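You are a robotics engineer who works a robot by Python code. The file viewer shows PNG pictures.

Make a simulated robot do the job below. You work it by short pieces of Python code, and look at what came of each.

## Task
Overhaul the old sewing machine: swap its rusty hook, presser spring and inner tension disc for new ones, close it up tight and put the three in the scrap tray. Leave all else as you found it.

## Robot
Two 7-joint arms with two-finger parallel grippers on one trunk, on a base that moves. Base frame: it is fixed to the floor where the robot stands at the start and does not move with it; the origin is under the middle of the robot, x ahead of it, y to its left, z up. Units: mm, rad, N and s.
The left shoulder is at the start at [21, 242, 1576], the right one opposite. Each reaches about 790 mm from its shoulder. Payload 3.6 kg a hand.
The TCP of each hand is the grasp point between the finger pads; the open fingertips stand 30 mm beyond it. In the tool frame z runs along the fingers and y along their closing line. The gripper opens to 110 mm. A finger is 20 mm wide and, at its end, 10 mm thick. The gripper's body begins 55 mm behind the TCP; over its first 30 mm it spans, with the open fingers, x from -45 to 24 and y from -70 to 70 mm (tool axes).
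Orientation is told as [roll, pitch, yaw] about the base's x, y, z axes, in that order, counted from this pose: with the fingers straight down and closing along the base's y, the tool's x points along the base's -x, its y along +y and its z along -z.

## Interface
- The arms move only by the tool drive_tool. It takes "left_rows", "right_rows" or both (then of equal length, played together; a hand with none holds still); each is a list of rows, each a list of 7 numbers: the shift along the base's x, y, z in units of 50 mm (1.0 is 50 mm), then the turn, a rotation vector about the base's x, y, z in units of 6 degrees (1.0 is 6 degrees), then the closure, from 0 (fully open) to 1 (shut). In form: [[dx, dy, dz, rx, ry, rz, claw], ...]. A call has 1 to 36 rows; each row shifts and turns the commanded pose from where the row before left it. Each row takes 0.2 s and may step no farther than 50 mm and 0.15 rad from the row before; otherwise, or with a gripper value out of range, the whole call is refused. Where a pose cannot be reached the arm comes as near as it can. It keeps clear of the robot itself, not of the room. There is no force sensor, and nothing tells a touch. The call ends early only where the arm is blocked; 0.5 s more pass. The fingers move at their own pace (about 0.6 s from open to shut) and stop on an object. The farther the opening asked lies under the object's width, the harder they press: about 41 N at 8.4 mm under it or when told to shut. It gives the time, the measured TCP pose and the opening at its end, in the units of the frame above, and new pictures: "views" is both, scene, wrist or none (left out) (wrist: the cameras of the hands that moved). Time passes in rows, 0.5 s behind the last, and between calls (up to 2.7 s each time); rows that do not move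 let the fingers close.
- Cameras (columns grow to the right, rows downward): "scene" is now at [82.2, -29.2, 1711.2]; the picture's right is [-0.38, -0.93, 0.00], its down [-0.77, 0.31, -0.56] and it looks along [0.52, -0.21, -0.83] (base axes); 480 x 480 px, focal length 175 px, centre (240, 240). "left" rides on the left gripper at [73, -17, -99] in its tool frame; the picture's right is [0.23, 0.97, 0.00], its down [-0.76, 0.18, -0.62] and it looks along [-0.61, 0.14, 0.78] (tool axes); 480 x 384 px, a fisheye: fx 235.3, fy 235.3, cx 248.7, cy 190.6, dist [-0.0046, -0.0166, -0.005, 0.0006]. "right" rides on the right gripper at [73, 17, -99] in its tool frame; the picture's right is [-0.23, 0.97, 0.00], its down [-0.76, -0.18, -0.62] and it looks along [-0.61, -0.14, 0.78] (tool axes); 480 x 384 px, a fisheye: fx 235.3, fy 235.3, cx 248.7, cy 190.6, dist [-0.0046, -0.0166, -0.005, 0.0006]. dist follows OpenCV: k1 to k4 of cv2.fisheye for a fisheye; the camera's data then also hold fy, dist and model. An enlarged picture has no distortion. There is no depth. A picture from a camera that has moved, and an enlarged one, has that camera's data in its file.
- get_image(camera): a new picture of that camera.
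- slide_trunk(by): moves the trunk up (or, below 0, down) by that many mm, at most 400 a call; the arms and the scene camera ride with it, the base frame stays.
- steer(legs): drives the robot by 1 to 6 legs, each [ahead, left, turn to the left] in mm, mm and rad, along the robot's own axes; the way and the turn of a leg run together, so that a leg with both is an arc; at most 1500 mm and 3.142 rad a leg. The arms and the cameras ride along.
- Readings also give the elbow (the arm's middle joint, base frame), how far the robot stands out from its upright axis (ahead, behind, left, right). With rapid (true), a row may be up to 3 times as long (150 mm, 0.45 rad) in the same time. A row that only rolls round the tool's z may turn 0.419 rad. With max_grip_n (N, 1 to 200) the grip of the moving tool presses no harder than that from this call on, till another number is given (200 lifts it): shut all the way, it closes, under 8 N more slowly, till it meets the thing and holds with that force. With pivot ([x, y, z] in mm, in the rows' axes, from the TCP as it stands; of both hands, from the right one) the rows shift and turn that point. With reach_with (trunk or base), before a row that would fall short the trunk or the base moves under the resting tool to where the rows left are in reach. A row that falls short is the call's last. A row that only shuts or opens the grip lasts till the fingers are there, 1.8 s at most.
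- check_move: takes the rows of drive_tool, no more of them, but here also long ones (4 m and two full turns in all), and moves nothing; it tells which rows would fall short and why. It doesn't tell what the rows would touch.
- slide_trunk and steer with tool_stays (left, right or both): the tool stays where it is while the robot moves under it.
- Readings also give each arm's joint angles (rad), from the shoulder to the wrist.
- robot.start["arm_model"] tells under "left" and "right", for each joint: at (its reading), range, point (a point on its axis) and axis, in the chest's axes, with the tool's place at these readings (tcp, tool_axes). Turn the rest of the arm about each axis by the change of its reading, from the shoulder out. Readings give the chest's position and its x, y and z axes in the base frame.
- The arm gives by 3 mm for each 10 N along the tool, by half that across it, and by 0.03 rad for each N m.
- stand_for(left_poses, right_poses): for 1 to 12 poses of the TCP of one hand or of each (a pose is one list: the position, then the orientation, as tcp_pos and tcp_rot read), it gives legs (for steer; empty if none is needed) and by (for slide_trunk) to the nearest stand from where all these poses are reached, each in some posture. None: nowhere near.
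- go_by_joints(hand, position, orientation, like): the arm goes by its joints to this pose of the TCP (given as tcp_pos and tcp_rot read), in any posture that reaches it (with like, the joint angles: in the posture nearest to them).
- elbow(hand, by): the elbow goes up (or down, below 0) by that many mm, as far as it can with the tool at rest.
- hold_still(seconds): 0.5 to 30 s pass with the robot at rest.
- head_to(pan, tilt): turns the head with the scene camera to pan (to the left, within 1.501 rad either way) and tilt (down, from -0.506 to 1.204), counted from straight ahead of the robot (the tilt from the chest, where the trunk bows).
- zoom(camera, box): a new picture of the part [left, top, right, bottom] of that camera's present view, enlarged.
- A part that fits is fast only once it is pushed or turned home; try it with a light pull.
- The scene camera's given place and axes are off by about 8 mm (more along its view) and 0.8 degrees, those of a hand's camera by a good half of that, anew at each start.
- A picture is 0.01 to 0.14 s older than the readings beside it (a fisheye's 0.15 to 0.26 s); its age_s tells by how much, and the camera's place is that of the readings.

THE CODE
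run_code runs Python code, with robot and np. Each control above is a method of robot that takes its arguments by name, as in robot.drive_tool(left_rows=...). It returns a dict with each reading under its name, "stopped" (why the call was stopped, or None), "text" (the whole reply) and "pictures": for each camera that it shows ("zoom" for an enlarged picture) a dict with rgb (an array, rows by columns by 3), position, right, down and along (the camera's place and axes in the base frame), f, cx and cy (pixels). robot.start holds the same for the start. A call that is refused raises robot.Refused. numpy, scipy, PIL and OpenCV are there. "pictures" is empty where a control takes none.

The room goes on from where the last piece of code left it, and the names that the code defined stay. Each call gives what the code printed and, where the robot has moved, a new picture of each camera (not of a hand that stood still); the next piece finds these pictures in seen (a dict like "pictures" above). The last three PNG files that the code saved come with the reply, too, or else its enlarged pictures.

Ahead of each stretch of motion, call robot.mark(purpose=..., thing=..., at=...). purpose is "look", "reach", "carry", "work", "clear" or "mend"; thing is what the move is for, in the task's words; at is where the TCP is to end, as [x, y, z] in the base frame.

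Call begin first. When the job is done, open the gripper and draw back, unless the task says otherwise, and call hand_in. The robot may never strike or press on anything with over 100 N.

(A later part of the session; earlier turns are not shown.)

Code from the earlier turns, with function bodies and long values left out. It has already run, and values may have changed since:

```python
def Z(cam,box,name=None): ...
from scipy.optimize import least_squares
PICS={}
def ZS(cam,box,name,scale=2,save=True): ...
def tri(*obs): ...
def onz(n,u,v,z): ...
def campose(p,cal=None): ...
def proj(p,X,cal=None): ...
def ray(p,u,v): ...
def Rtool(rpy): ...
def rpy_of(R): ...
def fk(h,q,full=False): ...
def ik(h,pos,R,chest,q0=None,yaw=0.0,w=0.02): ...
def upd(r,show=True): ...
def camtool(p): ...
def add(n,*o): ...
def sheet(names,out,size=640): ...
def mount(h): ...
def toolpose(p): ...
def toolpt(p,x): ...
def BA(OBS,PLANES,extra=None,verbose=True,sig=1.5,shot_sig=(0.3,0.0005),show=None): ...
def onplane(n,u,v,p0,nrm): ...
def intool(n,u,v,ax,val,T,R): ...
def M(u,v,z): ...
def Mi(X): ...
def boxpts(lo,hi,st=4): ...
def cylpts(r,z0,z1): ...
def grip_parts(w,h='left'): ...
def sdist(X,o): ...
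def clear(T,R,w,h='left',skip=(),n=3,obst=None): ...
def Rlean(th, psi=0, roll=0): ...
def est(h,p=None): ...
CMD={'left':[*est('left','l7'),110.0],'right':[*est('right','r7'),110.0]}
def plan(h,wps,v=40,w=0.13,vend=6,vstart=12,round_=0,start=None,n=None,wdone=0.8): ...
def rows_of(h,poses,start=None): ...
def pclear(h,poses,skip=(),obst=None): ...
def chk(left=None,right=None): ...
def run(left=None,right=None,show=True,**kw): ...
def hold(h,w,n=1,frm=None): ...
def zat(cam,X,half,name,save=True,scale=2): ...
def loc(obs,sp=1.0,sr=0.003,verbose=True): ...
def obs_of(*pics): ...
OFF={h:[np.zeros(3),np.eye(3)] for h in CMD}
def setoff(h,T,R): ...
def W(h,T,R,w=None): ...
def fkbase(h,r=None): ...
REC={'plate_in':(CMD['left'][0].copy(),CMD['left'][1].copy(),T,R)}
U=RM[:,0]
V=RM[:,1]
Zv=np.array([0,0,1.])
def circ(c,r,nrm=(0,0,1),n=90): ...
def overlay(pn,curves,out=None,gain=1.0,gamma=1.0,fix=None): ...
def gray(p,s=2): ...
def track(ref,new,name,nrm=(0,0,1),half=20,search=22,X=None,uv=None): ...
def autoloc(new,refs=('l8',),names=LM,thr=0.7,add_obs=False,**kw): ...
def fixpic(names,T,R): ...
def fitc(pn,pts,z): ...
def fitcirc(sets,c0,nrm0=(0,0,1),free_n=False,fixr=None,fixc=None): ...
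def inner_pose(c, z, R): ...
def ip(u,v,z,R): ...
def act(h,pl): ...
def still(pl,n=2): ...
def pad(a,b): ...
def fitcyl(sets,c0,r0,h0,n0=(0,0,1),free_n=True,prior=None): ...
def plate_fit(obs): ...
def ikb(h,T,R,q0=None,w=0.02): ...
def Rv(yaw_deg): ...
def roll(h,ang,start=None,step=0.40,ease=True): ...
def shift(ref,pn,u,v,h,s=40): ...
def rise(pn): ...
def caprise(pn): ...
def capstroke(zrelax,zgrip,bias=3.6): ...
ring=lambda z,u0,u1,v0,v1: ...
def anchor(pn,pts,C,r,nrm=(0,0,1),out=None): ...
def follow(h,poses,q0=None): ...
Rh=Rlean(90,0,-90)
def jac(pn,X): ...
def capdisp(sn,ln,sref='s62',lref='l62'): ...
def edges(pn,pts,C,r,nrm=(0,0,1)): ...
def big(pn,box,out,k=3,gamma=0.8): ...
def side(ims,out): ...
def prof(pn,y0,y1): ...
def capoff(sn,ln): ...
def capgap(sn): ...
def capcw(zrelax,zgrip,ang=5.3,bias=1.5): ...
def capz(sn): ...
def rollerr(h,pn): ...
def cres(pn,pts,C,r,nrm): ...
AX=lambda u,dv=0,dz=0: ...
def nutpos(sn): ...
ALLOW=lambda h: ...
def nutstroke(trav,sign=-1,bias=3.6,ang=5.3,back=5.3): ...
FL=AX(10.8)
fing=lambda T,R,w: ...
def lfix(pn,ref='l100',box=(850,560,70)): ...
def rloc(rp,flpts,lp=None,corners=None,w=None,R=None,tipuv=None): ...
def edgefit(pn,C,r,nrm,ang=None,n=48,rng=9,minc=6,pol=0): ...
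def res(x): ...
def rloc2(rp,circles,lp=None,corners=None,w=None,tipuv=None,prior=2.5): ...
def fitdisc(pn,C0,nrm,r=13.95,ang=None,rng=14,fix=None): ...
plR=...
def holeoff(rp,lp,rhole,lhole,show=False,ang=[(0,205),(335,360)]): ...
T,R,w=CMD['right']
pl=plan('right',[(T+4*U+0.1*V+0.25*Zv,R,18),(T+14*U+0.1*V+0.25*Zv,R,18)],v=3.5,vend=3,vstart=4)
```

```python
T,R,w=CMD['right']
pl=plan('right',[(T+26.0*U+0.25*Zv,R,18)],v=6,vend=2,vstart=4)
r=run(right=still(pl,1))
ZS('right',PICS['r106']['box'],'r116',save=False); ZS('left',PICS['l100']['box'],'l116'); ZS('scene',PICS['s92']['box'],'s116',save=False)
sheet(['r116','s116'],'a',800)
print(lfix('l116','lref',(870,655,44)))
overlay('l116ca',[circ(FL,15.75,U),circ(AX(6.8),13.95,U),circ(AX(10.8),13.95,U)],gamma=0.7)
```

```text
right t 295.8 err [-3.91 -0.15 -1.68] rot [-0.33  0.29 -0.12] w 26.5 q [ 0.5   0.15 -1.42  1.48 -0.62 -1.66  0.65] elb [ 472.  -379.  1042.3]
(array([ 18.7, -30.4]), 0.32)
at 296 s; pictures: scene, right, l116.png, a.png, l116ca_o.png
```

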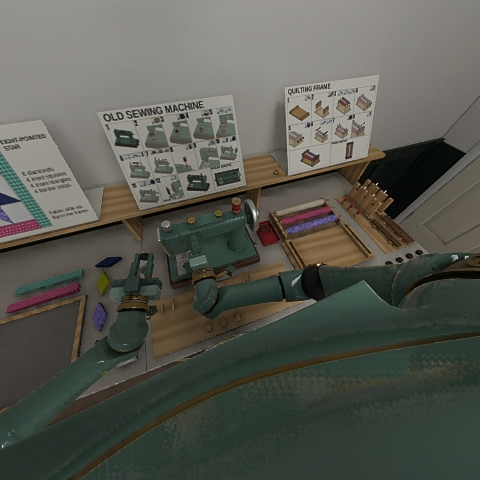

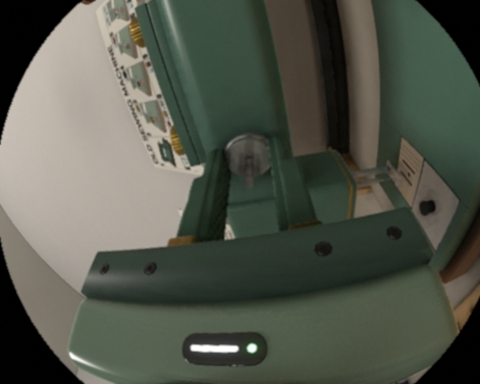

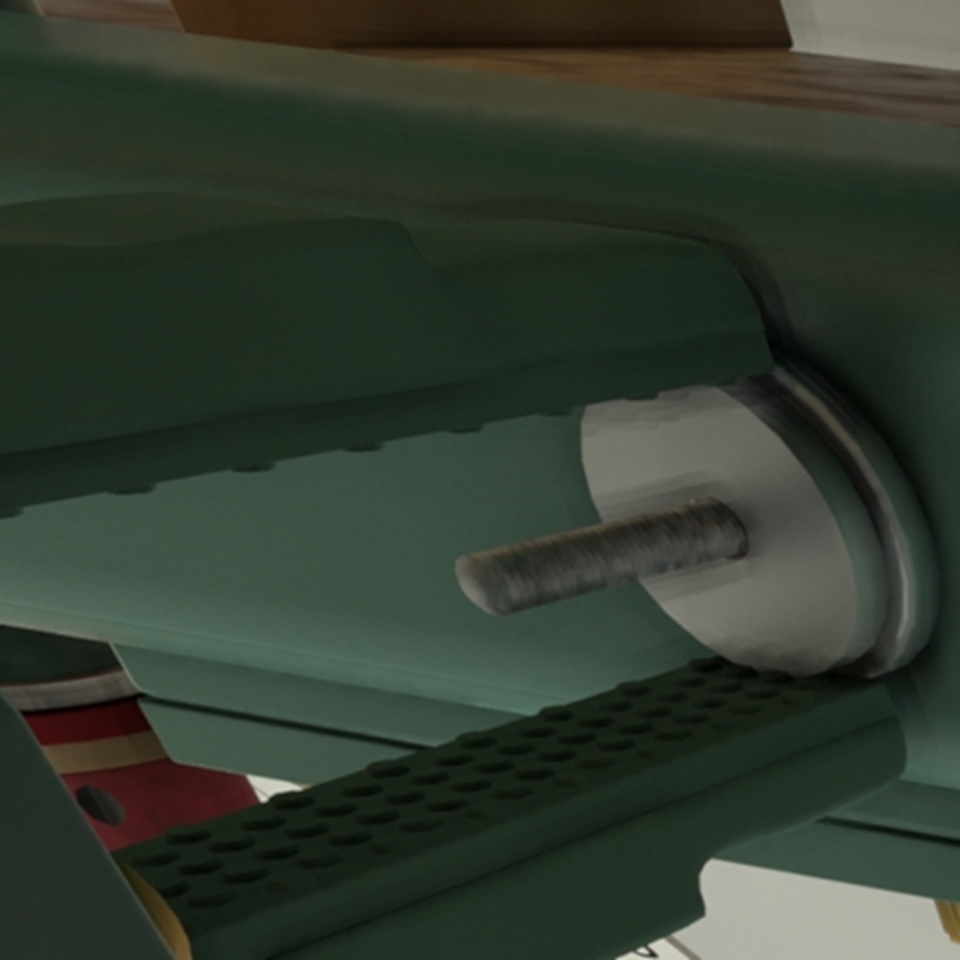

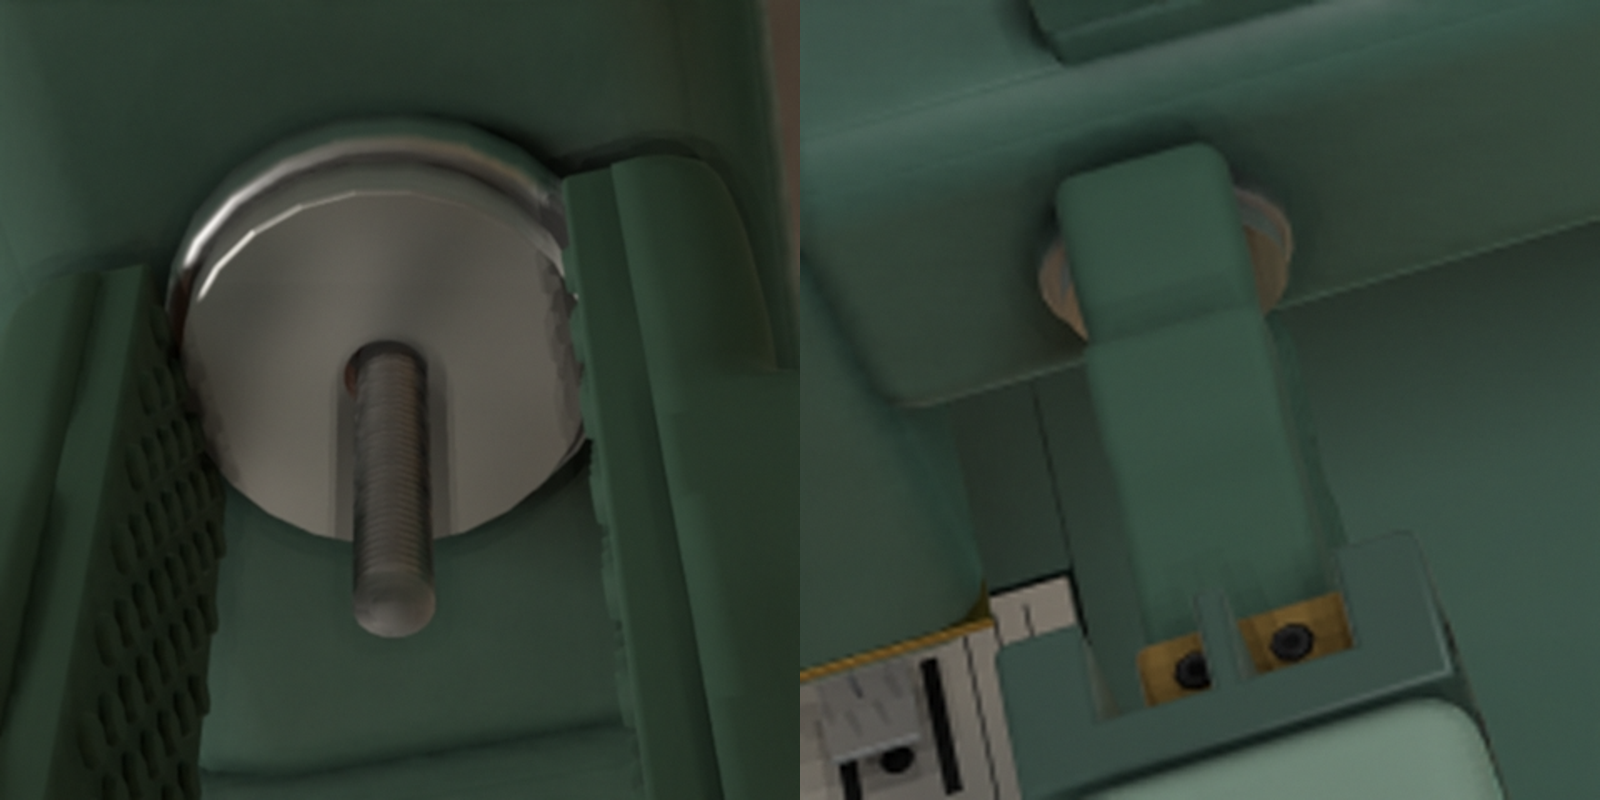

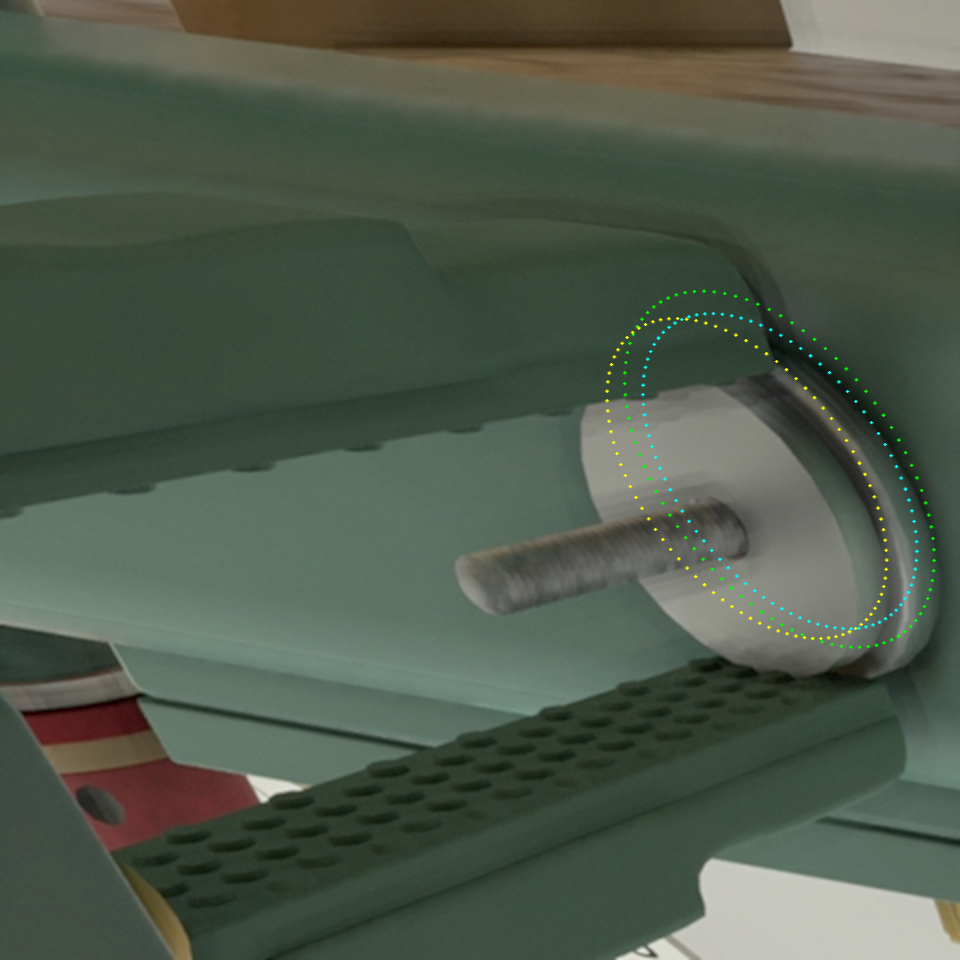

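```python
T,R,w=CMD['right']
robot.mark(purpose='clear',thing='new tension disc',at=AX(-62).tolist())
r=run(right=[(T-1.5*U,R,18),(T-1.5*U,R,37)]+plan('right',[(T-20*U,R,37)],start=(T-1.5*U,R,37),v=12,vend=14,vstart=6),show=False)
ZS('left',PICS['l100']['box'],'l117'); ZS('scene',PICS['s92']['box'],'s117',save=False)
Tp,Rp,_=REC['pair_park']; Tp=Tp+Rp@np.array([-0.2,0.47,0])
plR=plan('right',[(T-46*U,R,37),W('right',M(-100,-120,120),Rlean(60,0,-90),37),W('right',M(-178,-262,25),Rlean(4,0,-90),37),(Tp+22*Zv,Rp,37),(Tp+10*Zv,Rp,36)],v=40,w=0.14,round_=8,vend=8)
plR+=plan('right',[(Tp+5.2*Zv,Rp,36)],start=plR[-1],v=3,vend=2,vstart=4)
print(len(plR),pclear('right',act('right',plR),skip=('board','ndisc')))
robot.mark(purpose='reach',thing='outer tension disc',at=(Tp+3*Zv).tolist())
r=run(right=still(plR))
ZS('right',PICS['r106']['box'],'r118',save=False)
Tr,Rr_=est('right',PICS['r118']); fixpic(['r118'],Tr,Rr_)
C,n,e=fitdisc('r118c',Tr+Rr_@[0,0,27.5],Zv,rng=16,ang=[(0,20),(160,360)]); C,n,e=fitdisc('r118c',C,Zv,rng=6); print('outer disc in tool',Rr_.T@(C-Tr),n,e)
overlay('r118c',[circ(C,13.95)])
```

```text
18 (15.1, 'tips', 'tens', 0)
right t 301.3 err [-0.74  0.27 -0.79] rot [ 0.29 -0.01  0.17] w 36.8 q [ 0.18  0.65 -0.94  1.85  0.99 -1.67 -0.09] elb [ 381.3 -526.1 1068.4]
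outer disc in tool [ 0.25  0.66 27.44] 94 0.77
at 301 s; pictures: scene, right, l117.png, r118c_o.png
```

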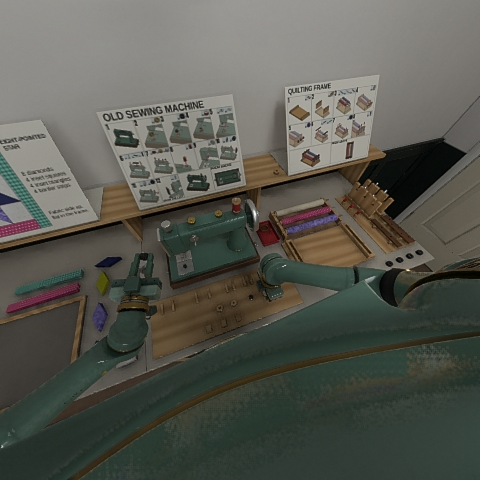

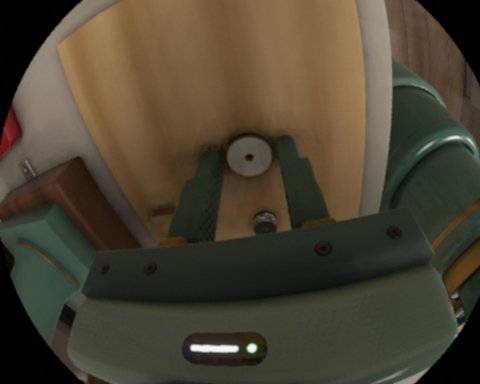

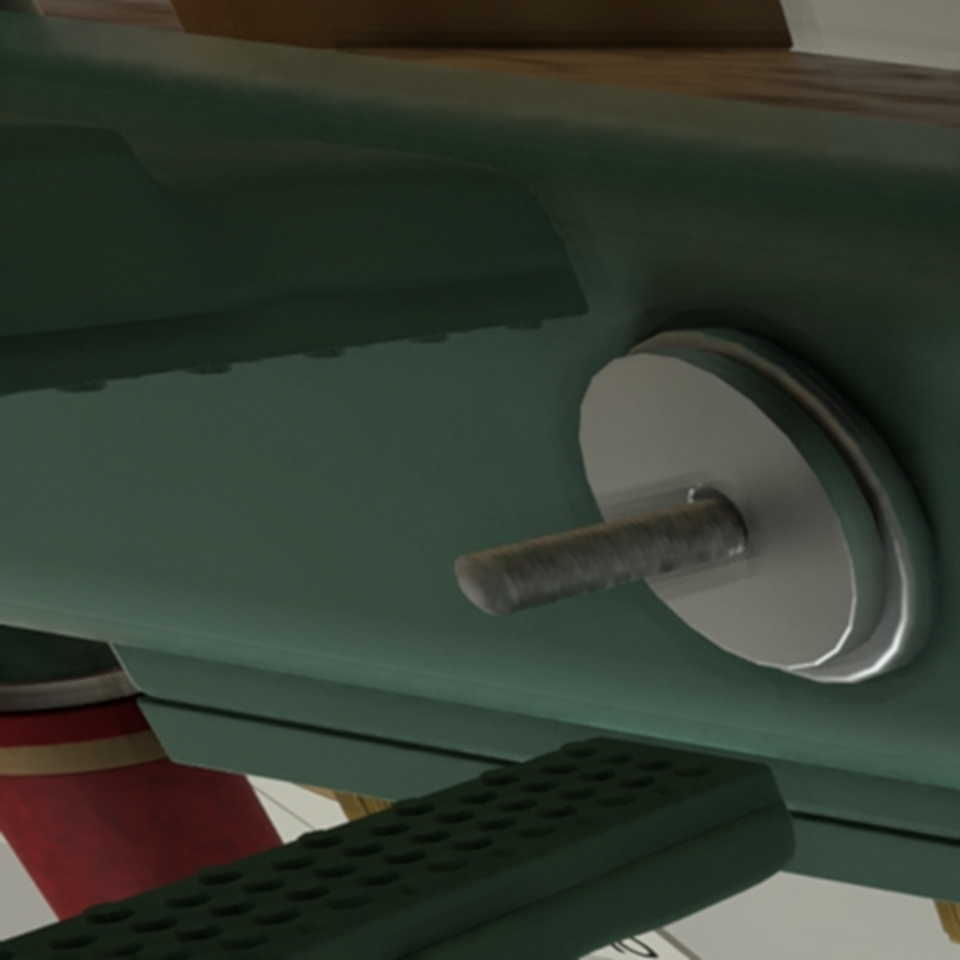

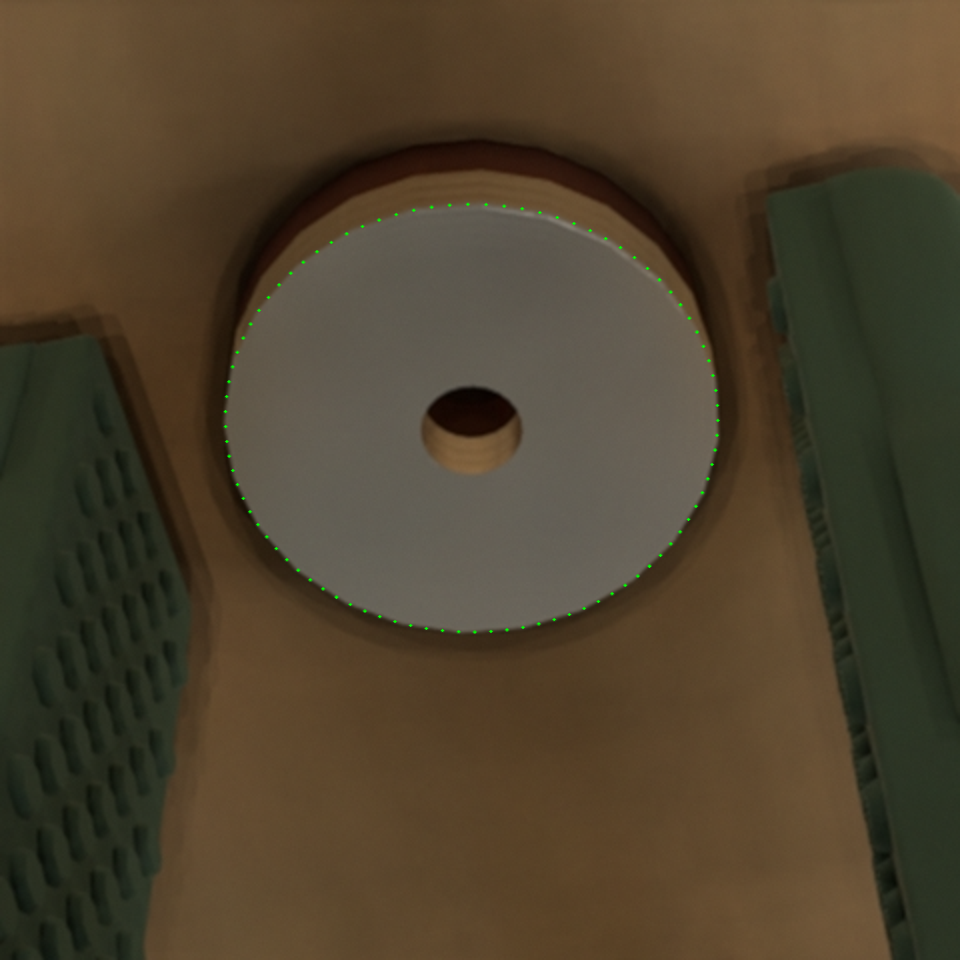

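```python
T,R,w=CMD['right']
r=run(right=still([(T,R,18)],1))
robot.mark(purpose='carry',thing='outer tension disc',at=AX(-24.3).tolist())
r=run(right=still(plan('right',[(T+20*Zv,R,18)],v=10,vend=10,vstart=5),1))
ZS('right',PICS['r114']['box'],'r119'); ZS('right',PICS['r106']['box'],'r119b',save=False); print(shift('r118','r119b',471,430,70))
```

```text
right t 302.1 err [-0.54  0.37 -1.2 ] rot [ 0.29 -0.01  0.17] w 26.8 q [ 0.18  0.65 -0.94  1.85  0.99 -1.67 -0.09] elb [ 382.5 -524.6 1064.8]
right t 303.2 err [ 0.26  0.97 -1.7 ] rot [ 0.28 -0.13  0.17] w 26.8 q [ 0.19  0.67 -0.93  1.92  1.04 -1.74 -0.04] elb [ 381.3 -530.1 1067.8]
(array([-10.72,  11.2 ]), 0.9606353044509888)
at 303 s; pictures: scene, right, r119.png
```

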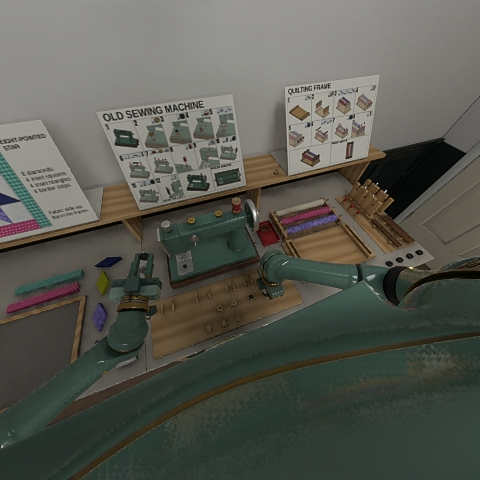

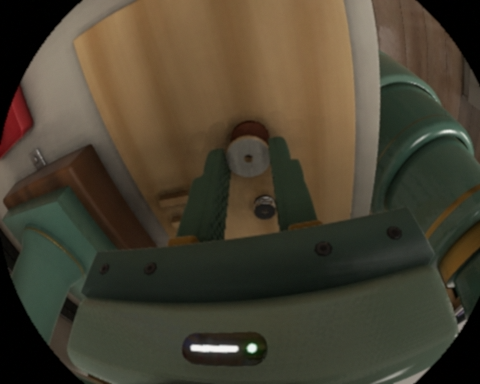

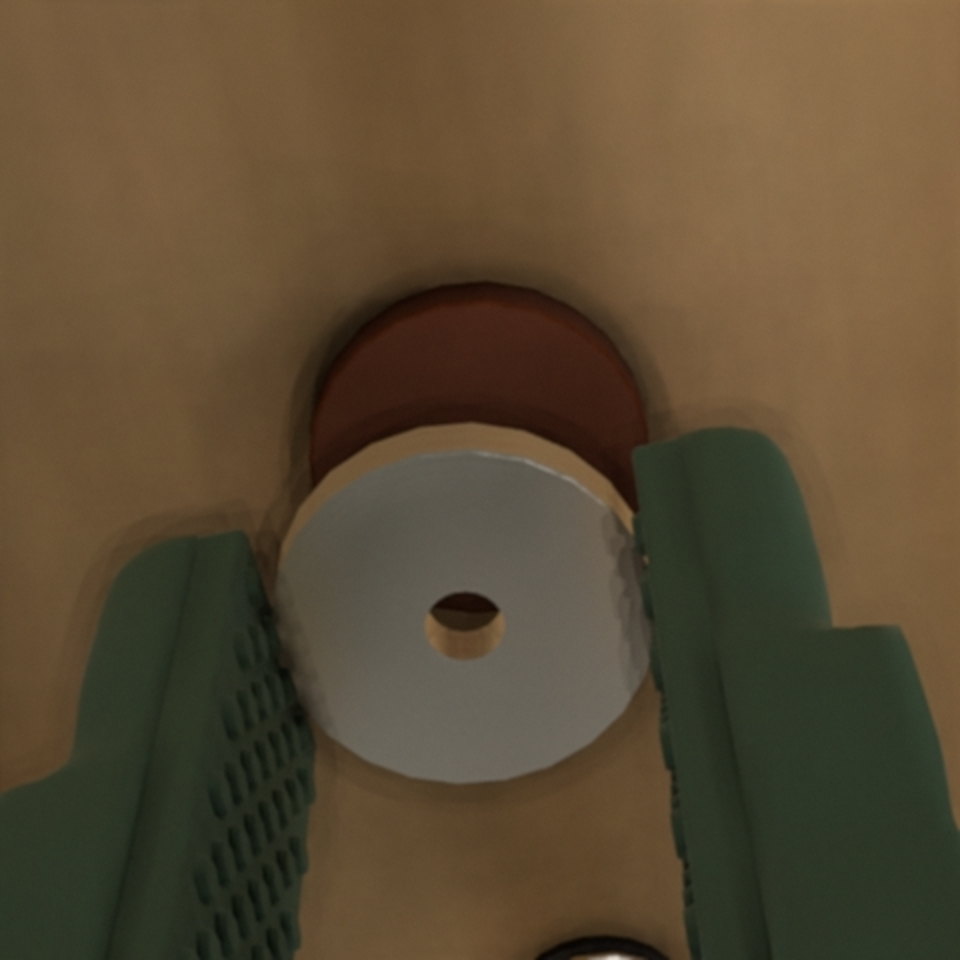

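```python
OFF['right']=[np.array([-0.3,0.8,-2.3]),np.eye(3)]
plR=plan('right',[W('right',M(-168,-245,40),Rlean(10,0,-90),18),W('right',M(-100,-110,128),Rlean(68,0,-90),18),W('right',AX(-74,-0.4,0.2),Rh,18),W('right',AX(-56,-0.4,0.2),Rh,18)],v=42,w=0.14,round_=8,vend=3.5)
print(len(plR),pclear('right',act('right',plR),skip=('board','discs')))
r=run(right=still(plR))
ZS('right',PICS['r114']['box'],'r120'); ZS('left',PICS['l100']['box'],'l120')
```

```text
16 (8.1, 'tips', 'tens', 15)
right t 306.9 err [-1.56  2.16 -1.66] rot [-0.34  0.18 -0.12] w 26.8 q [ 0.4   0.17 -1.42  1.56 -0.69 -1.71  0.63] elb [ 440.7 -378.8 1033.3]
at 307 s; pictures: scene, right, r120.png, l120.png
```

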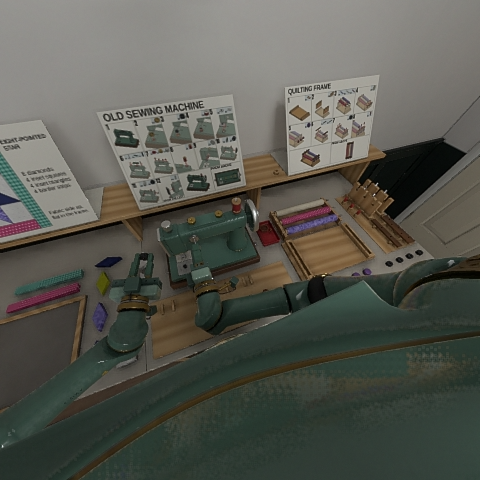

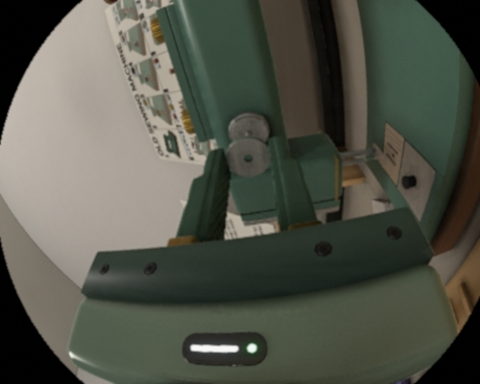

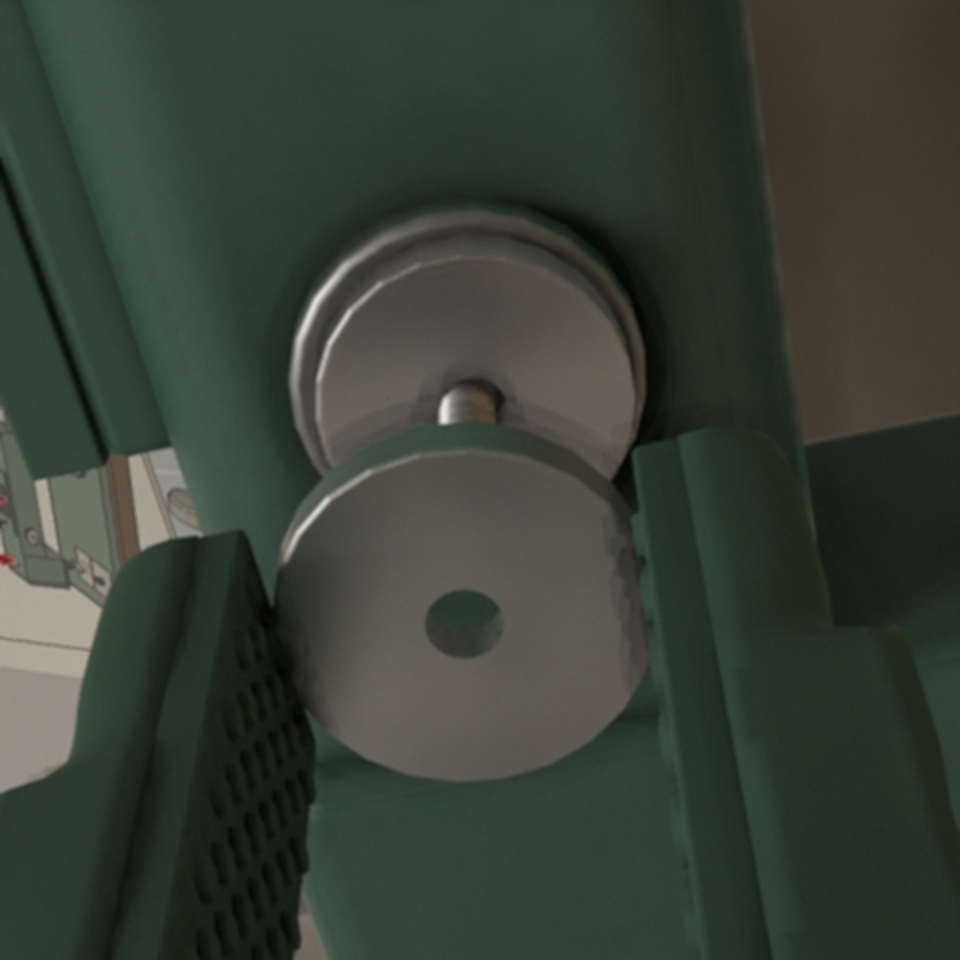

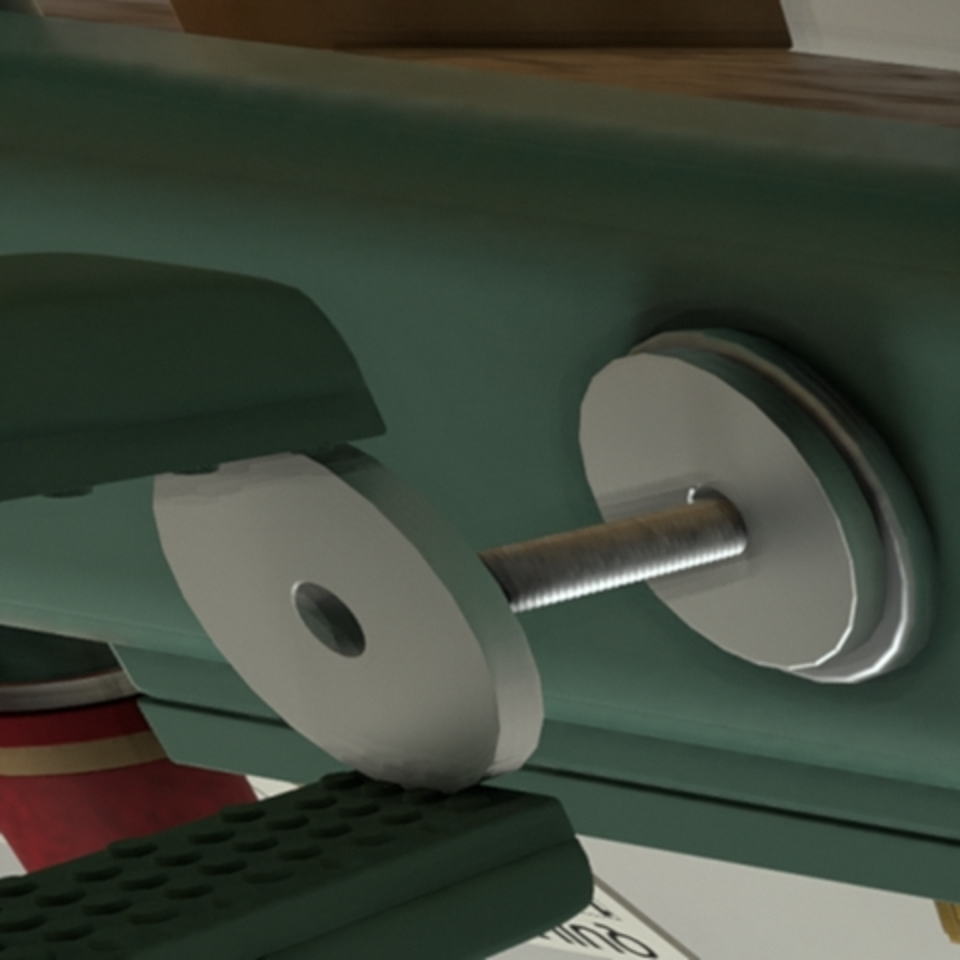

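```python
def lfix(pn,ref='lref',box=None):
    p=dict(PICS[pn]); a=PICS['lrefca']; best=None
    for rf,bx in (('lref',(490,585,44)),('l117',(905,620,30)),('l114',(905,620,30)),('lref',(120,670,50))):
        sh,sc=shift(rf,pn,*bx,s=14)
        if best is None or sc>best[1]+0.02: best=(sh,sc)
    sh,sc=best; o,Rc=campose(a); d=np.linalg.norm(FL-o)/(p['f']*2)
    for k in ('right','down','along'): p[k]=a[k]
    p['position']=np.array(a['position'])-Rc[:,0]*sh[0]*d-Rc[:,1]*sh[1]*d; PICS[pn+'ca']=p; return sh.round(1),round(sc,2)
d=holeoff('r120','l120',(464.5,624),(328.5,619),False,ang=[(0,200),(340,360)])
if np.hypot(d[1],d[2])<0.9:
    T,R,w=CMD['right']; cor=-0.7*d[1]*V-0.7*d[2]*Zv
    r=run(right=still(plan('right',[(T+4*U+cor,R,18),(T+15*U+cor,R,18)],v=3.5,vend=3,vstart=4),1))
    ZS('right',PICS['r114']['box'],'r121',save=False); ZS('left',PICS['l100']['box'],'l121',save=False)
    print(shift('r120','r121',467,750,70)); sheet(['r121','l121'],'a',800)
```

```text
left drift (array([0.2, 0.6]), 1.0) hole [-31.19  -0.38  -0.  ] [0.4, 0.4] in tool [-0.36  0.31 27.97] hand-cmd [-3.5   0.5  -2.15] n 45 0.99
right t 308.2 err [ 0.54  1.74 -1.27] rot [-0.34  0.18 -0.12] w 26.8 q [ 0.44  0.16 -1.42  1.52 -0.66 -1.69  0.64] elb [ 451.6 -377.7 1038.3]
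(array([-1.92,  0.34]), 0.9562829732894897)
at 308 s; pictures: scene, right, a.png
```

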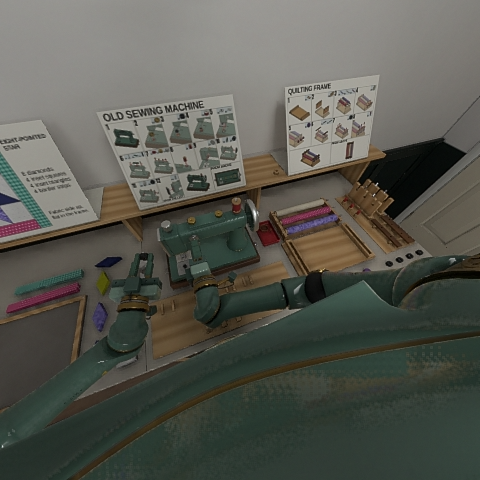

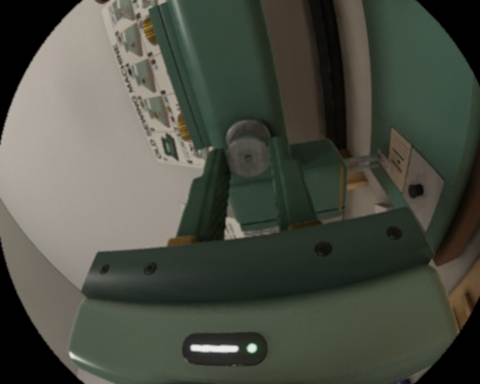

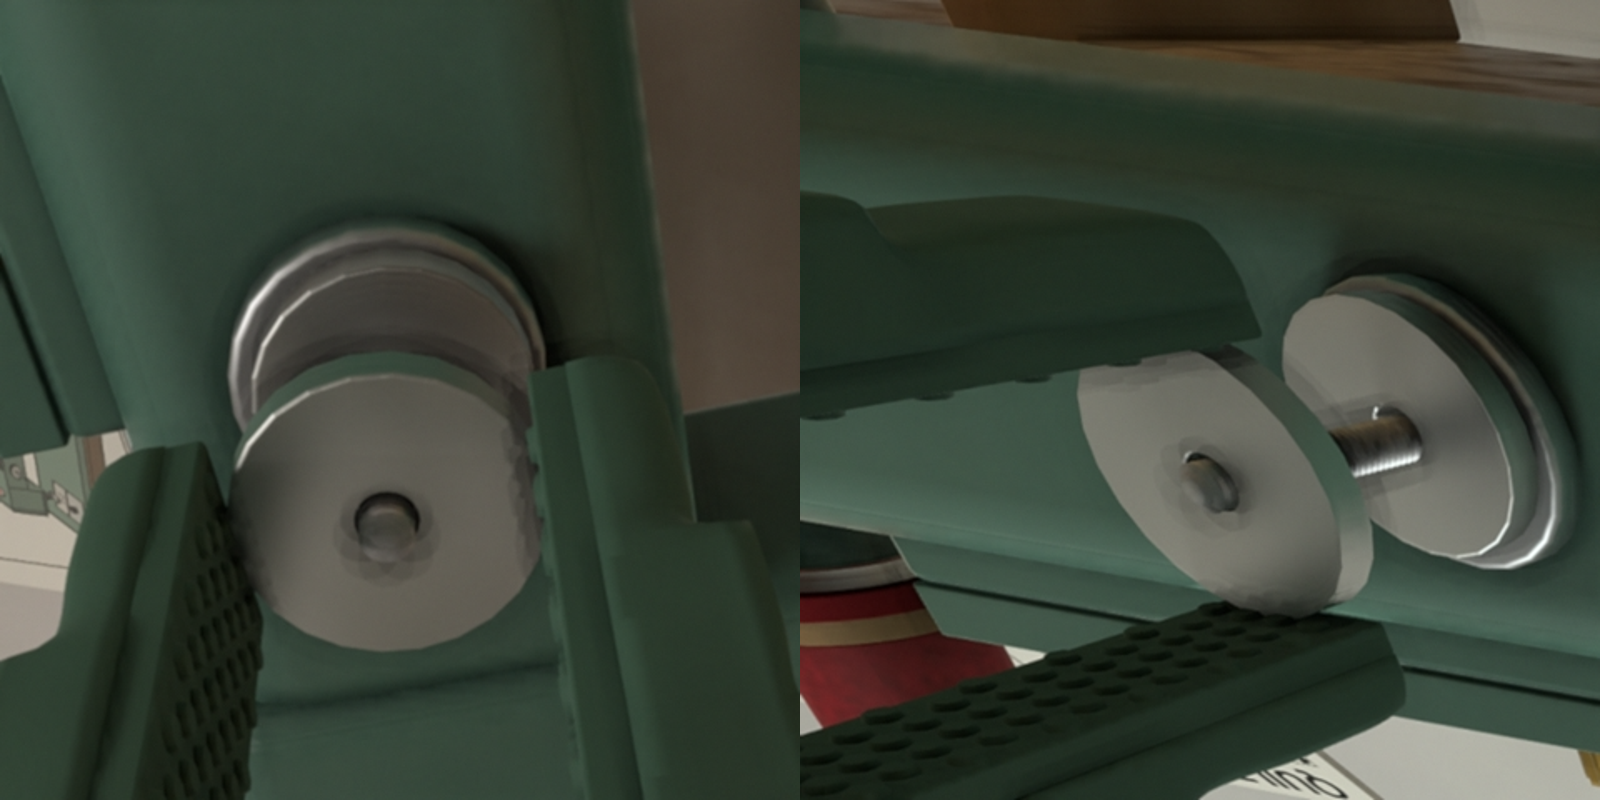

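```python
T,R,w=CMD['right']
r=run(right=still(plan('right',[(T+20.7*U,R,18)],v=6,vend=2,vstart=4),1))
ZS('left',PICS['l100']['box'],'l122',save=False); sh,sc=shift('l107','l122',800,560,50); print(sh,sc)
sheet(['l107','l122'],'a',800)
```

```text
right t 309.5 err [-2.83  2.26 -1.38] rot [-0.34  0.18 -0.  ] w 26.8 q [ 0.47  0.15 -1.41  1.49 -0.66 -1.65  0.64] elb [ 462.1 -375.8 1041.1]
[ -4.26 -15.41] 0.8467174768447876
at 310 s; pictures: scene, right, a.png
```

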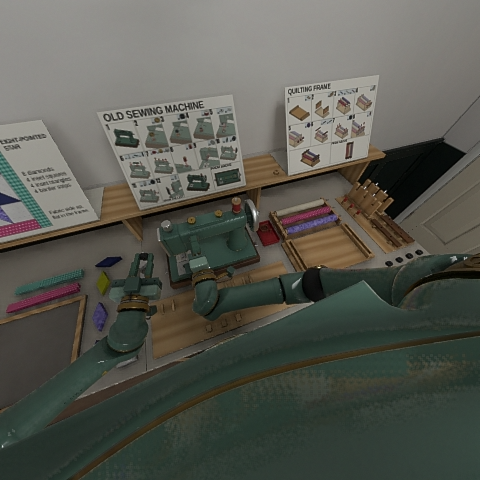

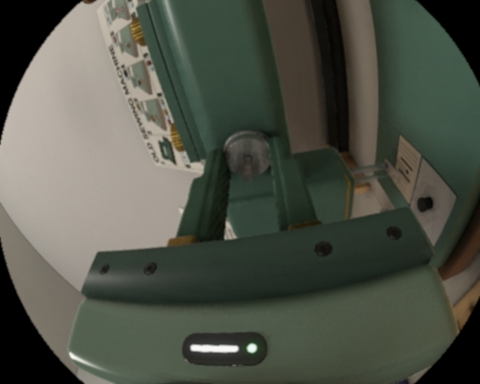

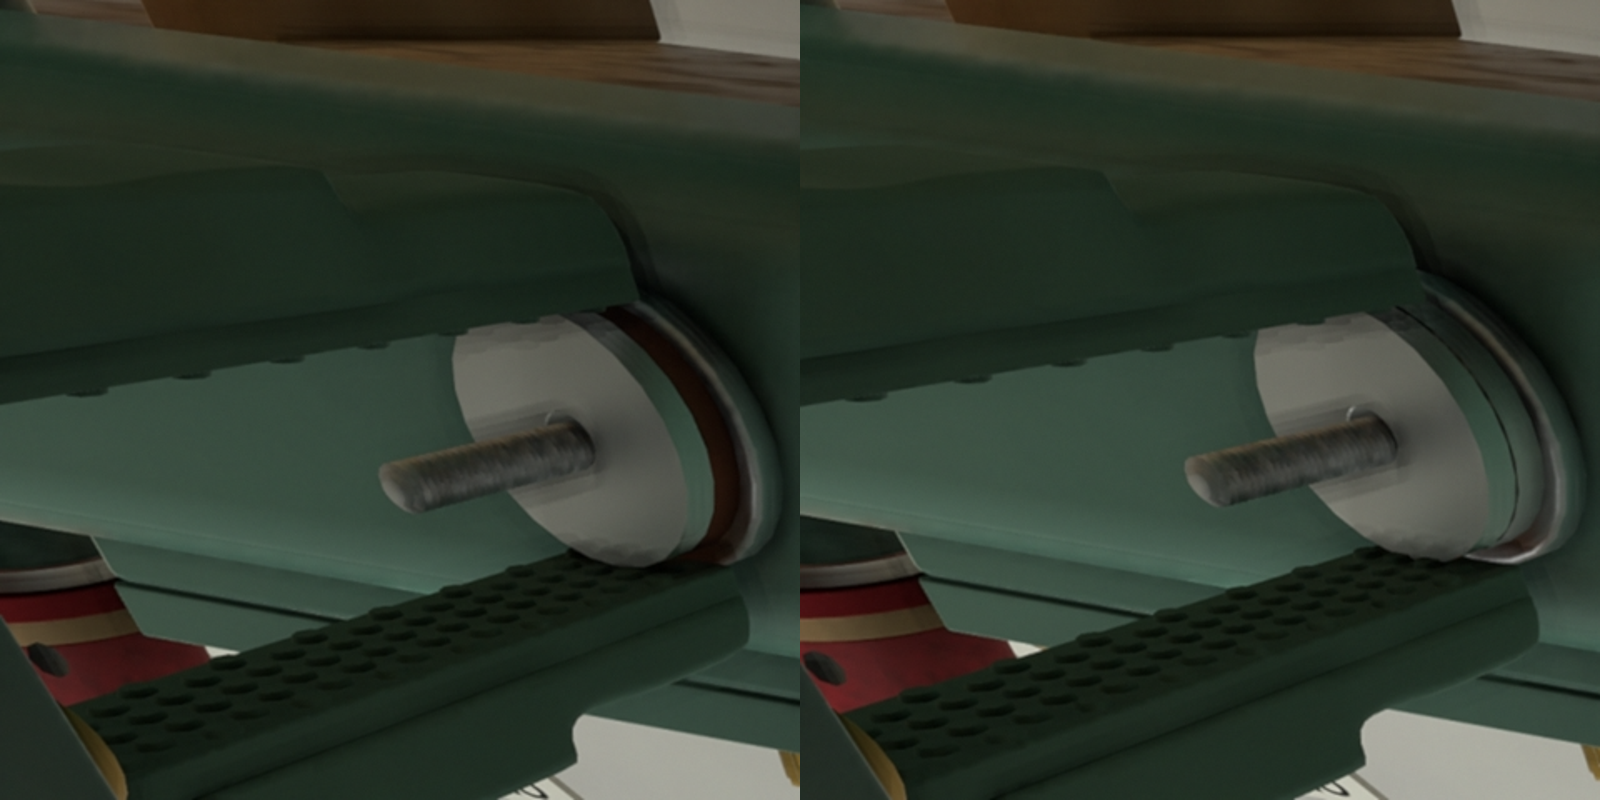

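```python
T,R,w=CMD['right']
robot.mark(purpose='clear',thing='outer tension disc',at=AX(-66).tolist())
r=run(right=[(T-1.0*U,R,18),(T-1.0*U,R,37)]+plan('right',[(T-18*U,R,37)],start=(T-1.0*U,R,37),v=12,vend=14,vstart=6),show=False)
ZS('left',PICS['l100']['box'],'l123'); 
Tp,Rp,_=REC['ts_park']; Tp=Tp+Rp@np.array([0,-0.4,0])-1.6*Zv
plR=plan('right',[(T-42*U,R,34),W('right',M(-100,-105,118),Rlean(60,0,-90),28),W('right',M(-178,-200,28),Rlean(4,0,-90),28),(Tp+24*Zv,Rp,28),(Tp+6*Zv,Rp,27)],v=40,w=0.14,round_=8,vend=8)
plR+=plan('right',[(Tp,Rp,27)],start=plR[-1],v=3,vend=2,vstart=4)
print(len(plR),pclear('right',act('right',plR),skip=('board','ndisc','ts')))
robot.mark(purpose='reach',thing='tension spring',at=(Tp-2*Zv).tolist())
r=run(right=still(plR))
ZS('right',PICS['r100']['box'],'r124',save=False)
Tr,Rr_=est('right',PICS['r124']); fixpic(['r124'],Tr,Rr_)
C,n,e=fitdisc('r124c',Tr+Rr_@[0,0,20],Zv,r=9.05,rng=22,ang=[(0,15),(165,360)]); print('spring top in tool',Rr_.T@(C-Tr),n,e)
overlay('r124c',[circ(C,9.05)],gamma=0.7)
```

```text
19 (14.4, 'tips', 'tens', 0)
right t 315.4 err [-0.78  1.79 -1.19] rot [-0.01 -0.17  0.46] w 27.9 q [ 0.13  0.4  -0.86  1.77  0.89 -1.82 -0.08] elb [ 371.  -457.7 1028.9]
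spring top in tool [ 1.22  0.39 17.21] 58 0.7
at 315 s; pictures: scene, right, l123.png, r124c_o.png
```

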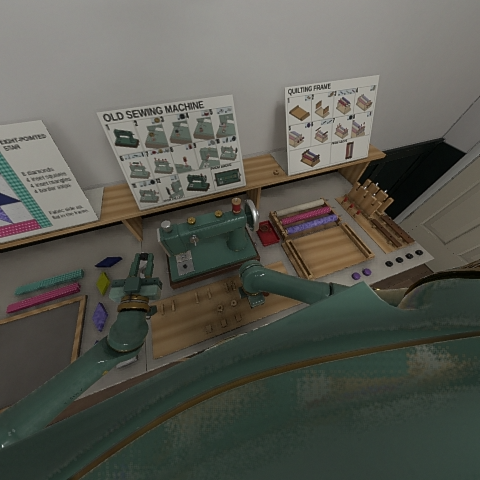

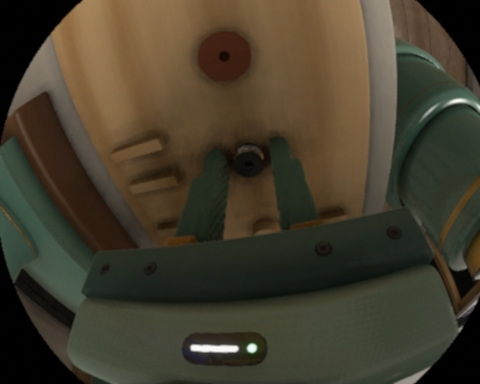

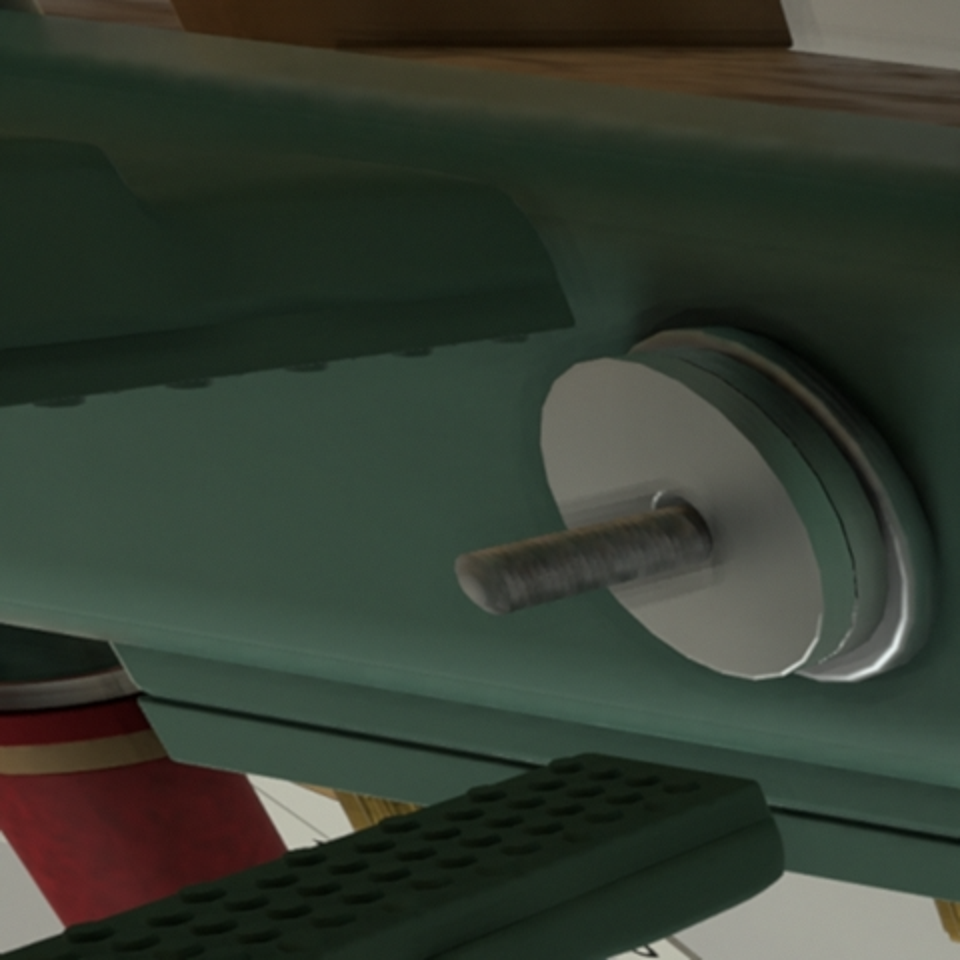

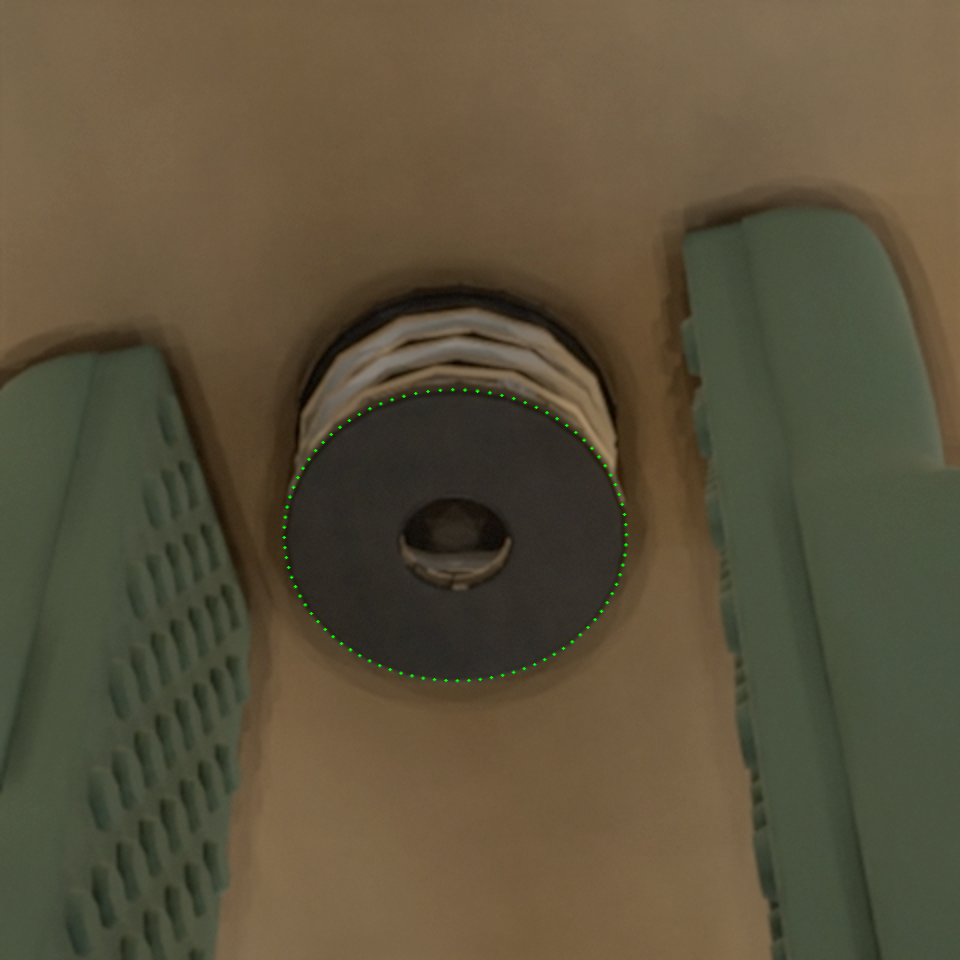

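```python
zat('right',M(-187,-272.3,-51.3),22,'r124d',save=False); fixpic(['r124d'],Tr,Rr_)
Cn,n,e=fitdisc('r124dc',M(-187,-272.3,-50.5),Zv,rng=40); print('rusty',Mi(Cn),Rr_.T@(Cn-Tr),n,e)
T,R,w=CMD['right']
r=run(right=still([(T,R,11.5)],1))
robot.mark(purpose='carry',thing='tension spring',at=AX(-28.7).tolist())
if 16<r['right_width']<18.5:
    OFF['right']=[np.array([-0.3,0.8,-2.3]),np.eye(3)]
    plR=plan('right',[(T+24*Zv,R,11.5),W('right',M(-168,-188,42),Rlean(10,0,-90),11.5),W('right',M(-100,-100,128),Rlean(68,0,-90),11.5),W('right',AX(-75,-0.2,0.1),Rh,11.5),W('right',AX(-57,-0.2,0.1),Rh,11.5)],v=42,w=0.14,round_=8,vend=3.5,vstart=8)
    print(len(plR),pclear('right',act('right',plR),skip=('board','discs','ts')))
    r=run(right=still(plR))
    ZS('right',PICS['r114']['box'],'r125'); ZS('left',PICS['l100']['box'],'l125')
```

```text
rusty [-188.07 -273.04  -41.69] [64.71  2.68 19.  ] 55 2.0
right t 316.4 err [ 1.02  0.79 -2.  ] rot [-0.01 -0.17  0.46] w 17.2 q [ 0.13  0.4  -0.86  1.77  0.89 -1.82 -0.08] elb [ 371.  -457.7 1028.9]
16 (7.1, 'tips', 'tens', 15)
right t 320.3 err [-0.57  0.91 -2.76] rot [-0.16  0.17  0.17] w 17.2 q [ 0.4   0.17 -1.42  1.55 -0.7  -1.7   0.63] elb [ 440.7 -379.4 1030.6]
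at 320 s; pictures: scene, right, r125.png, l125.png
```

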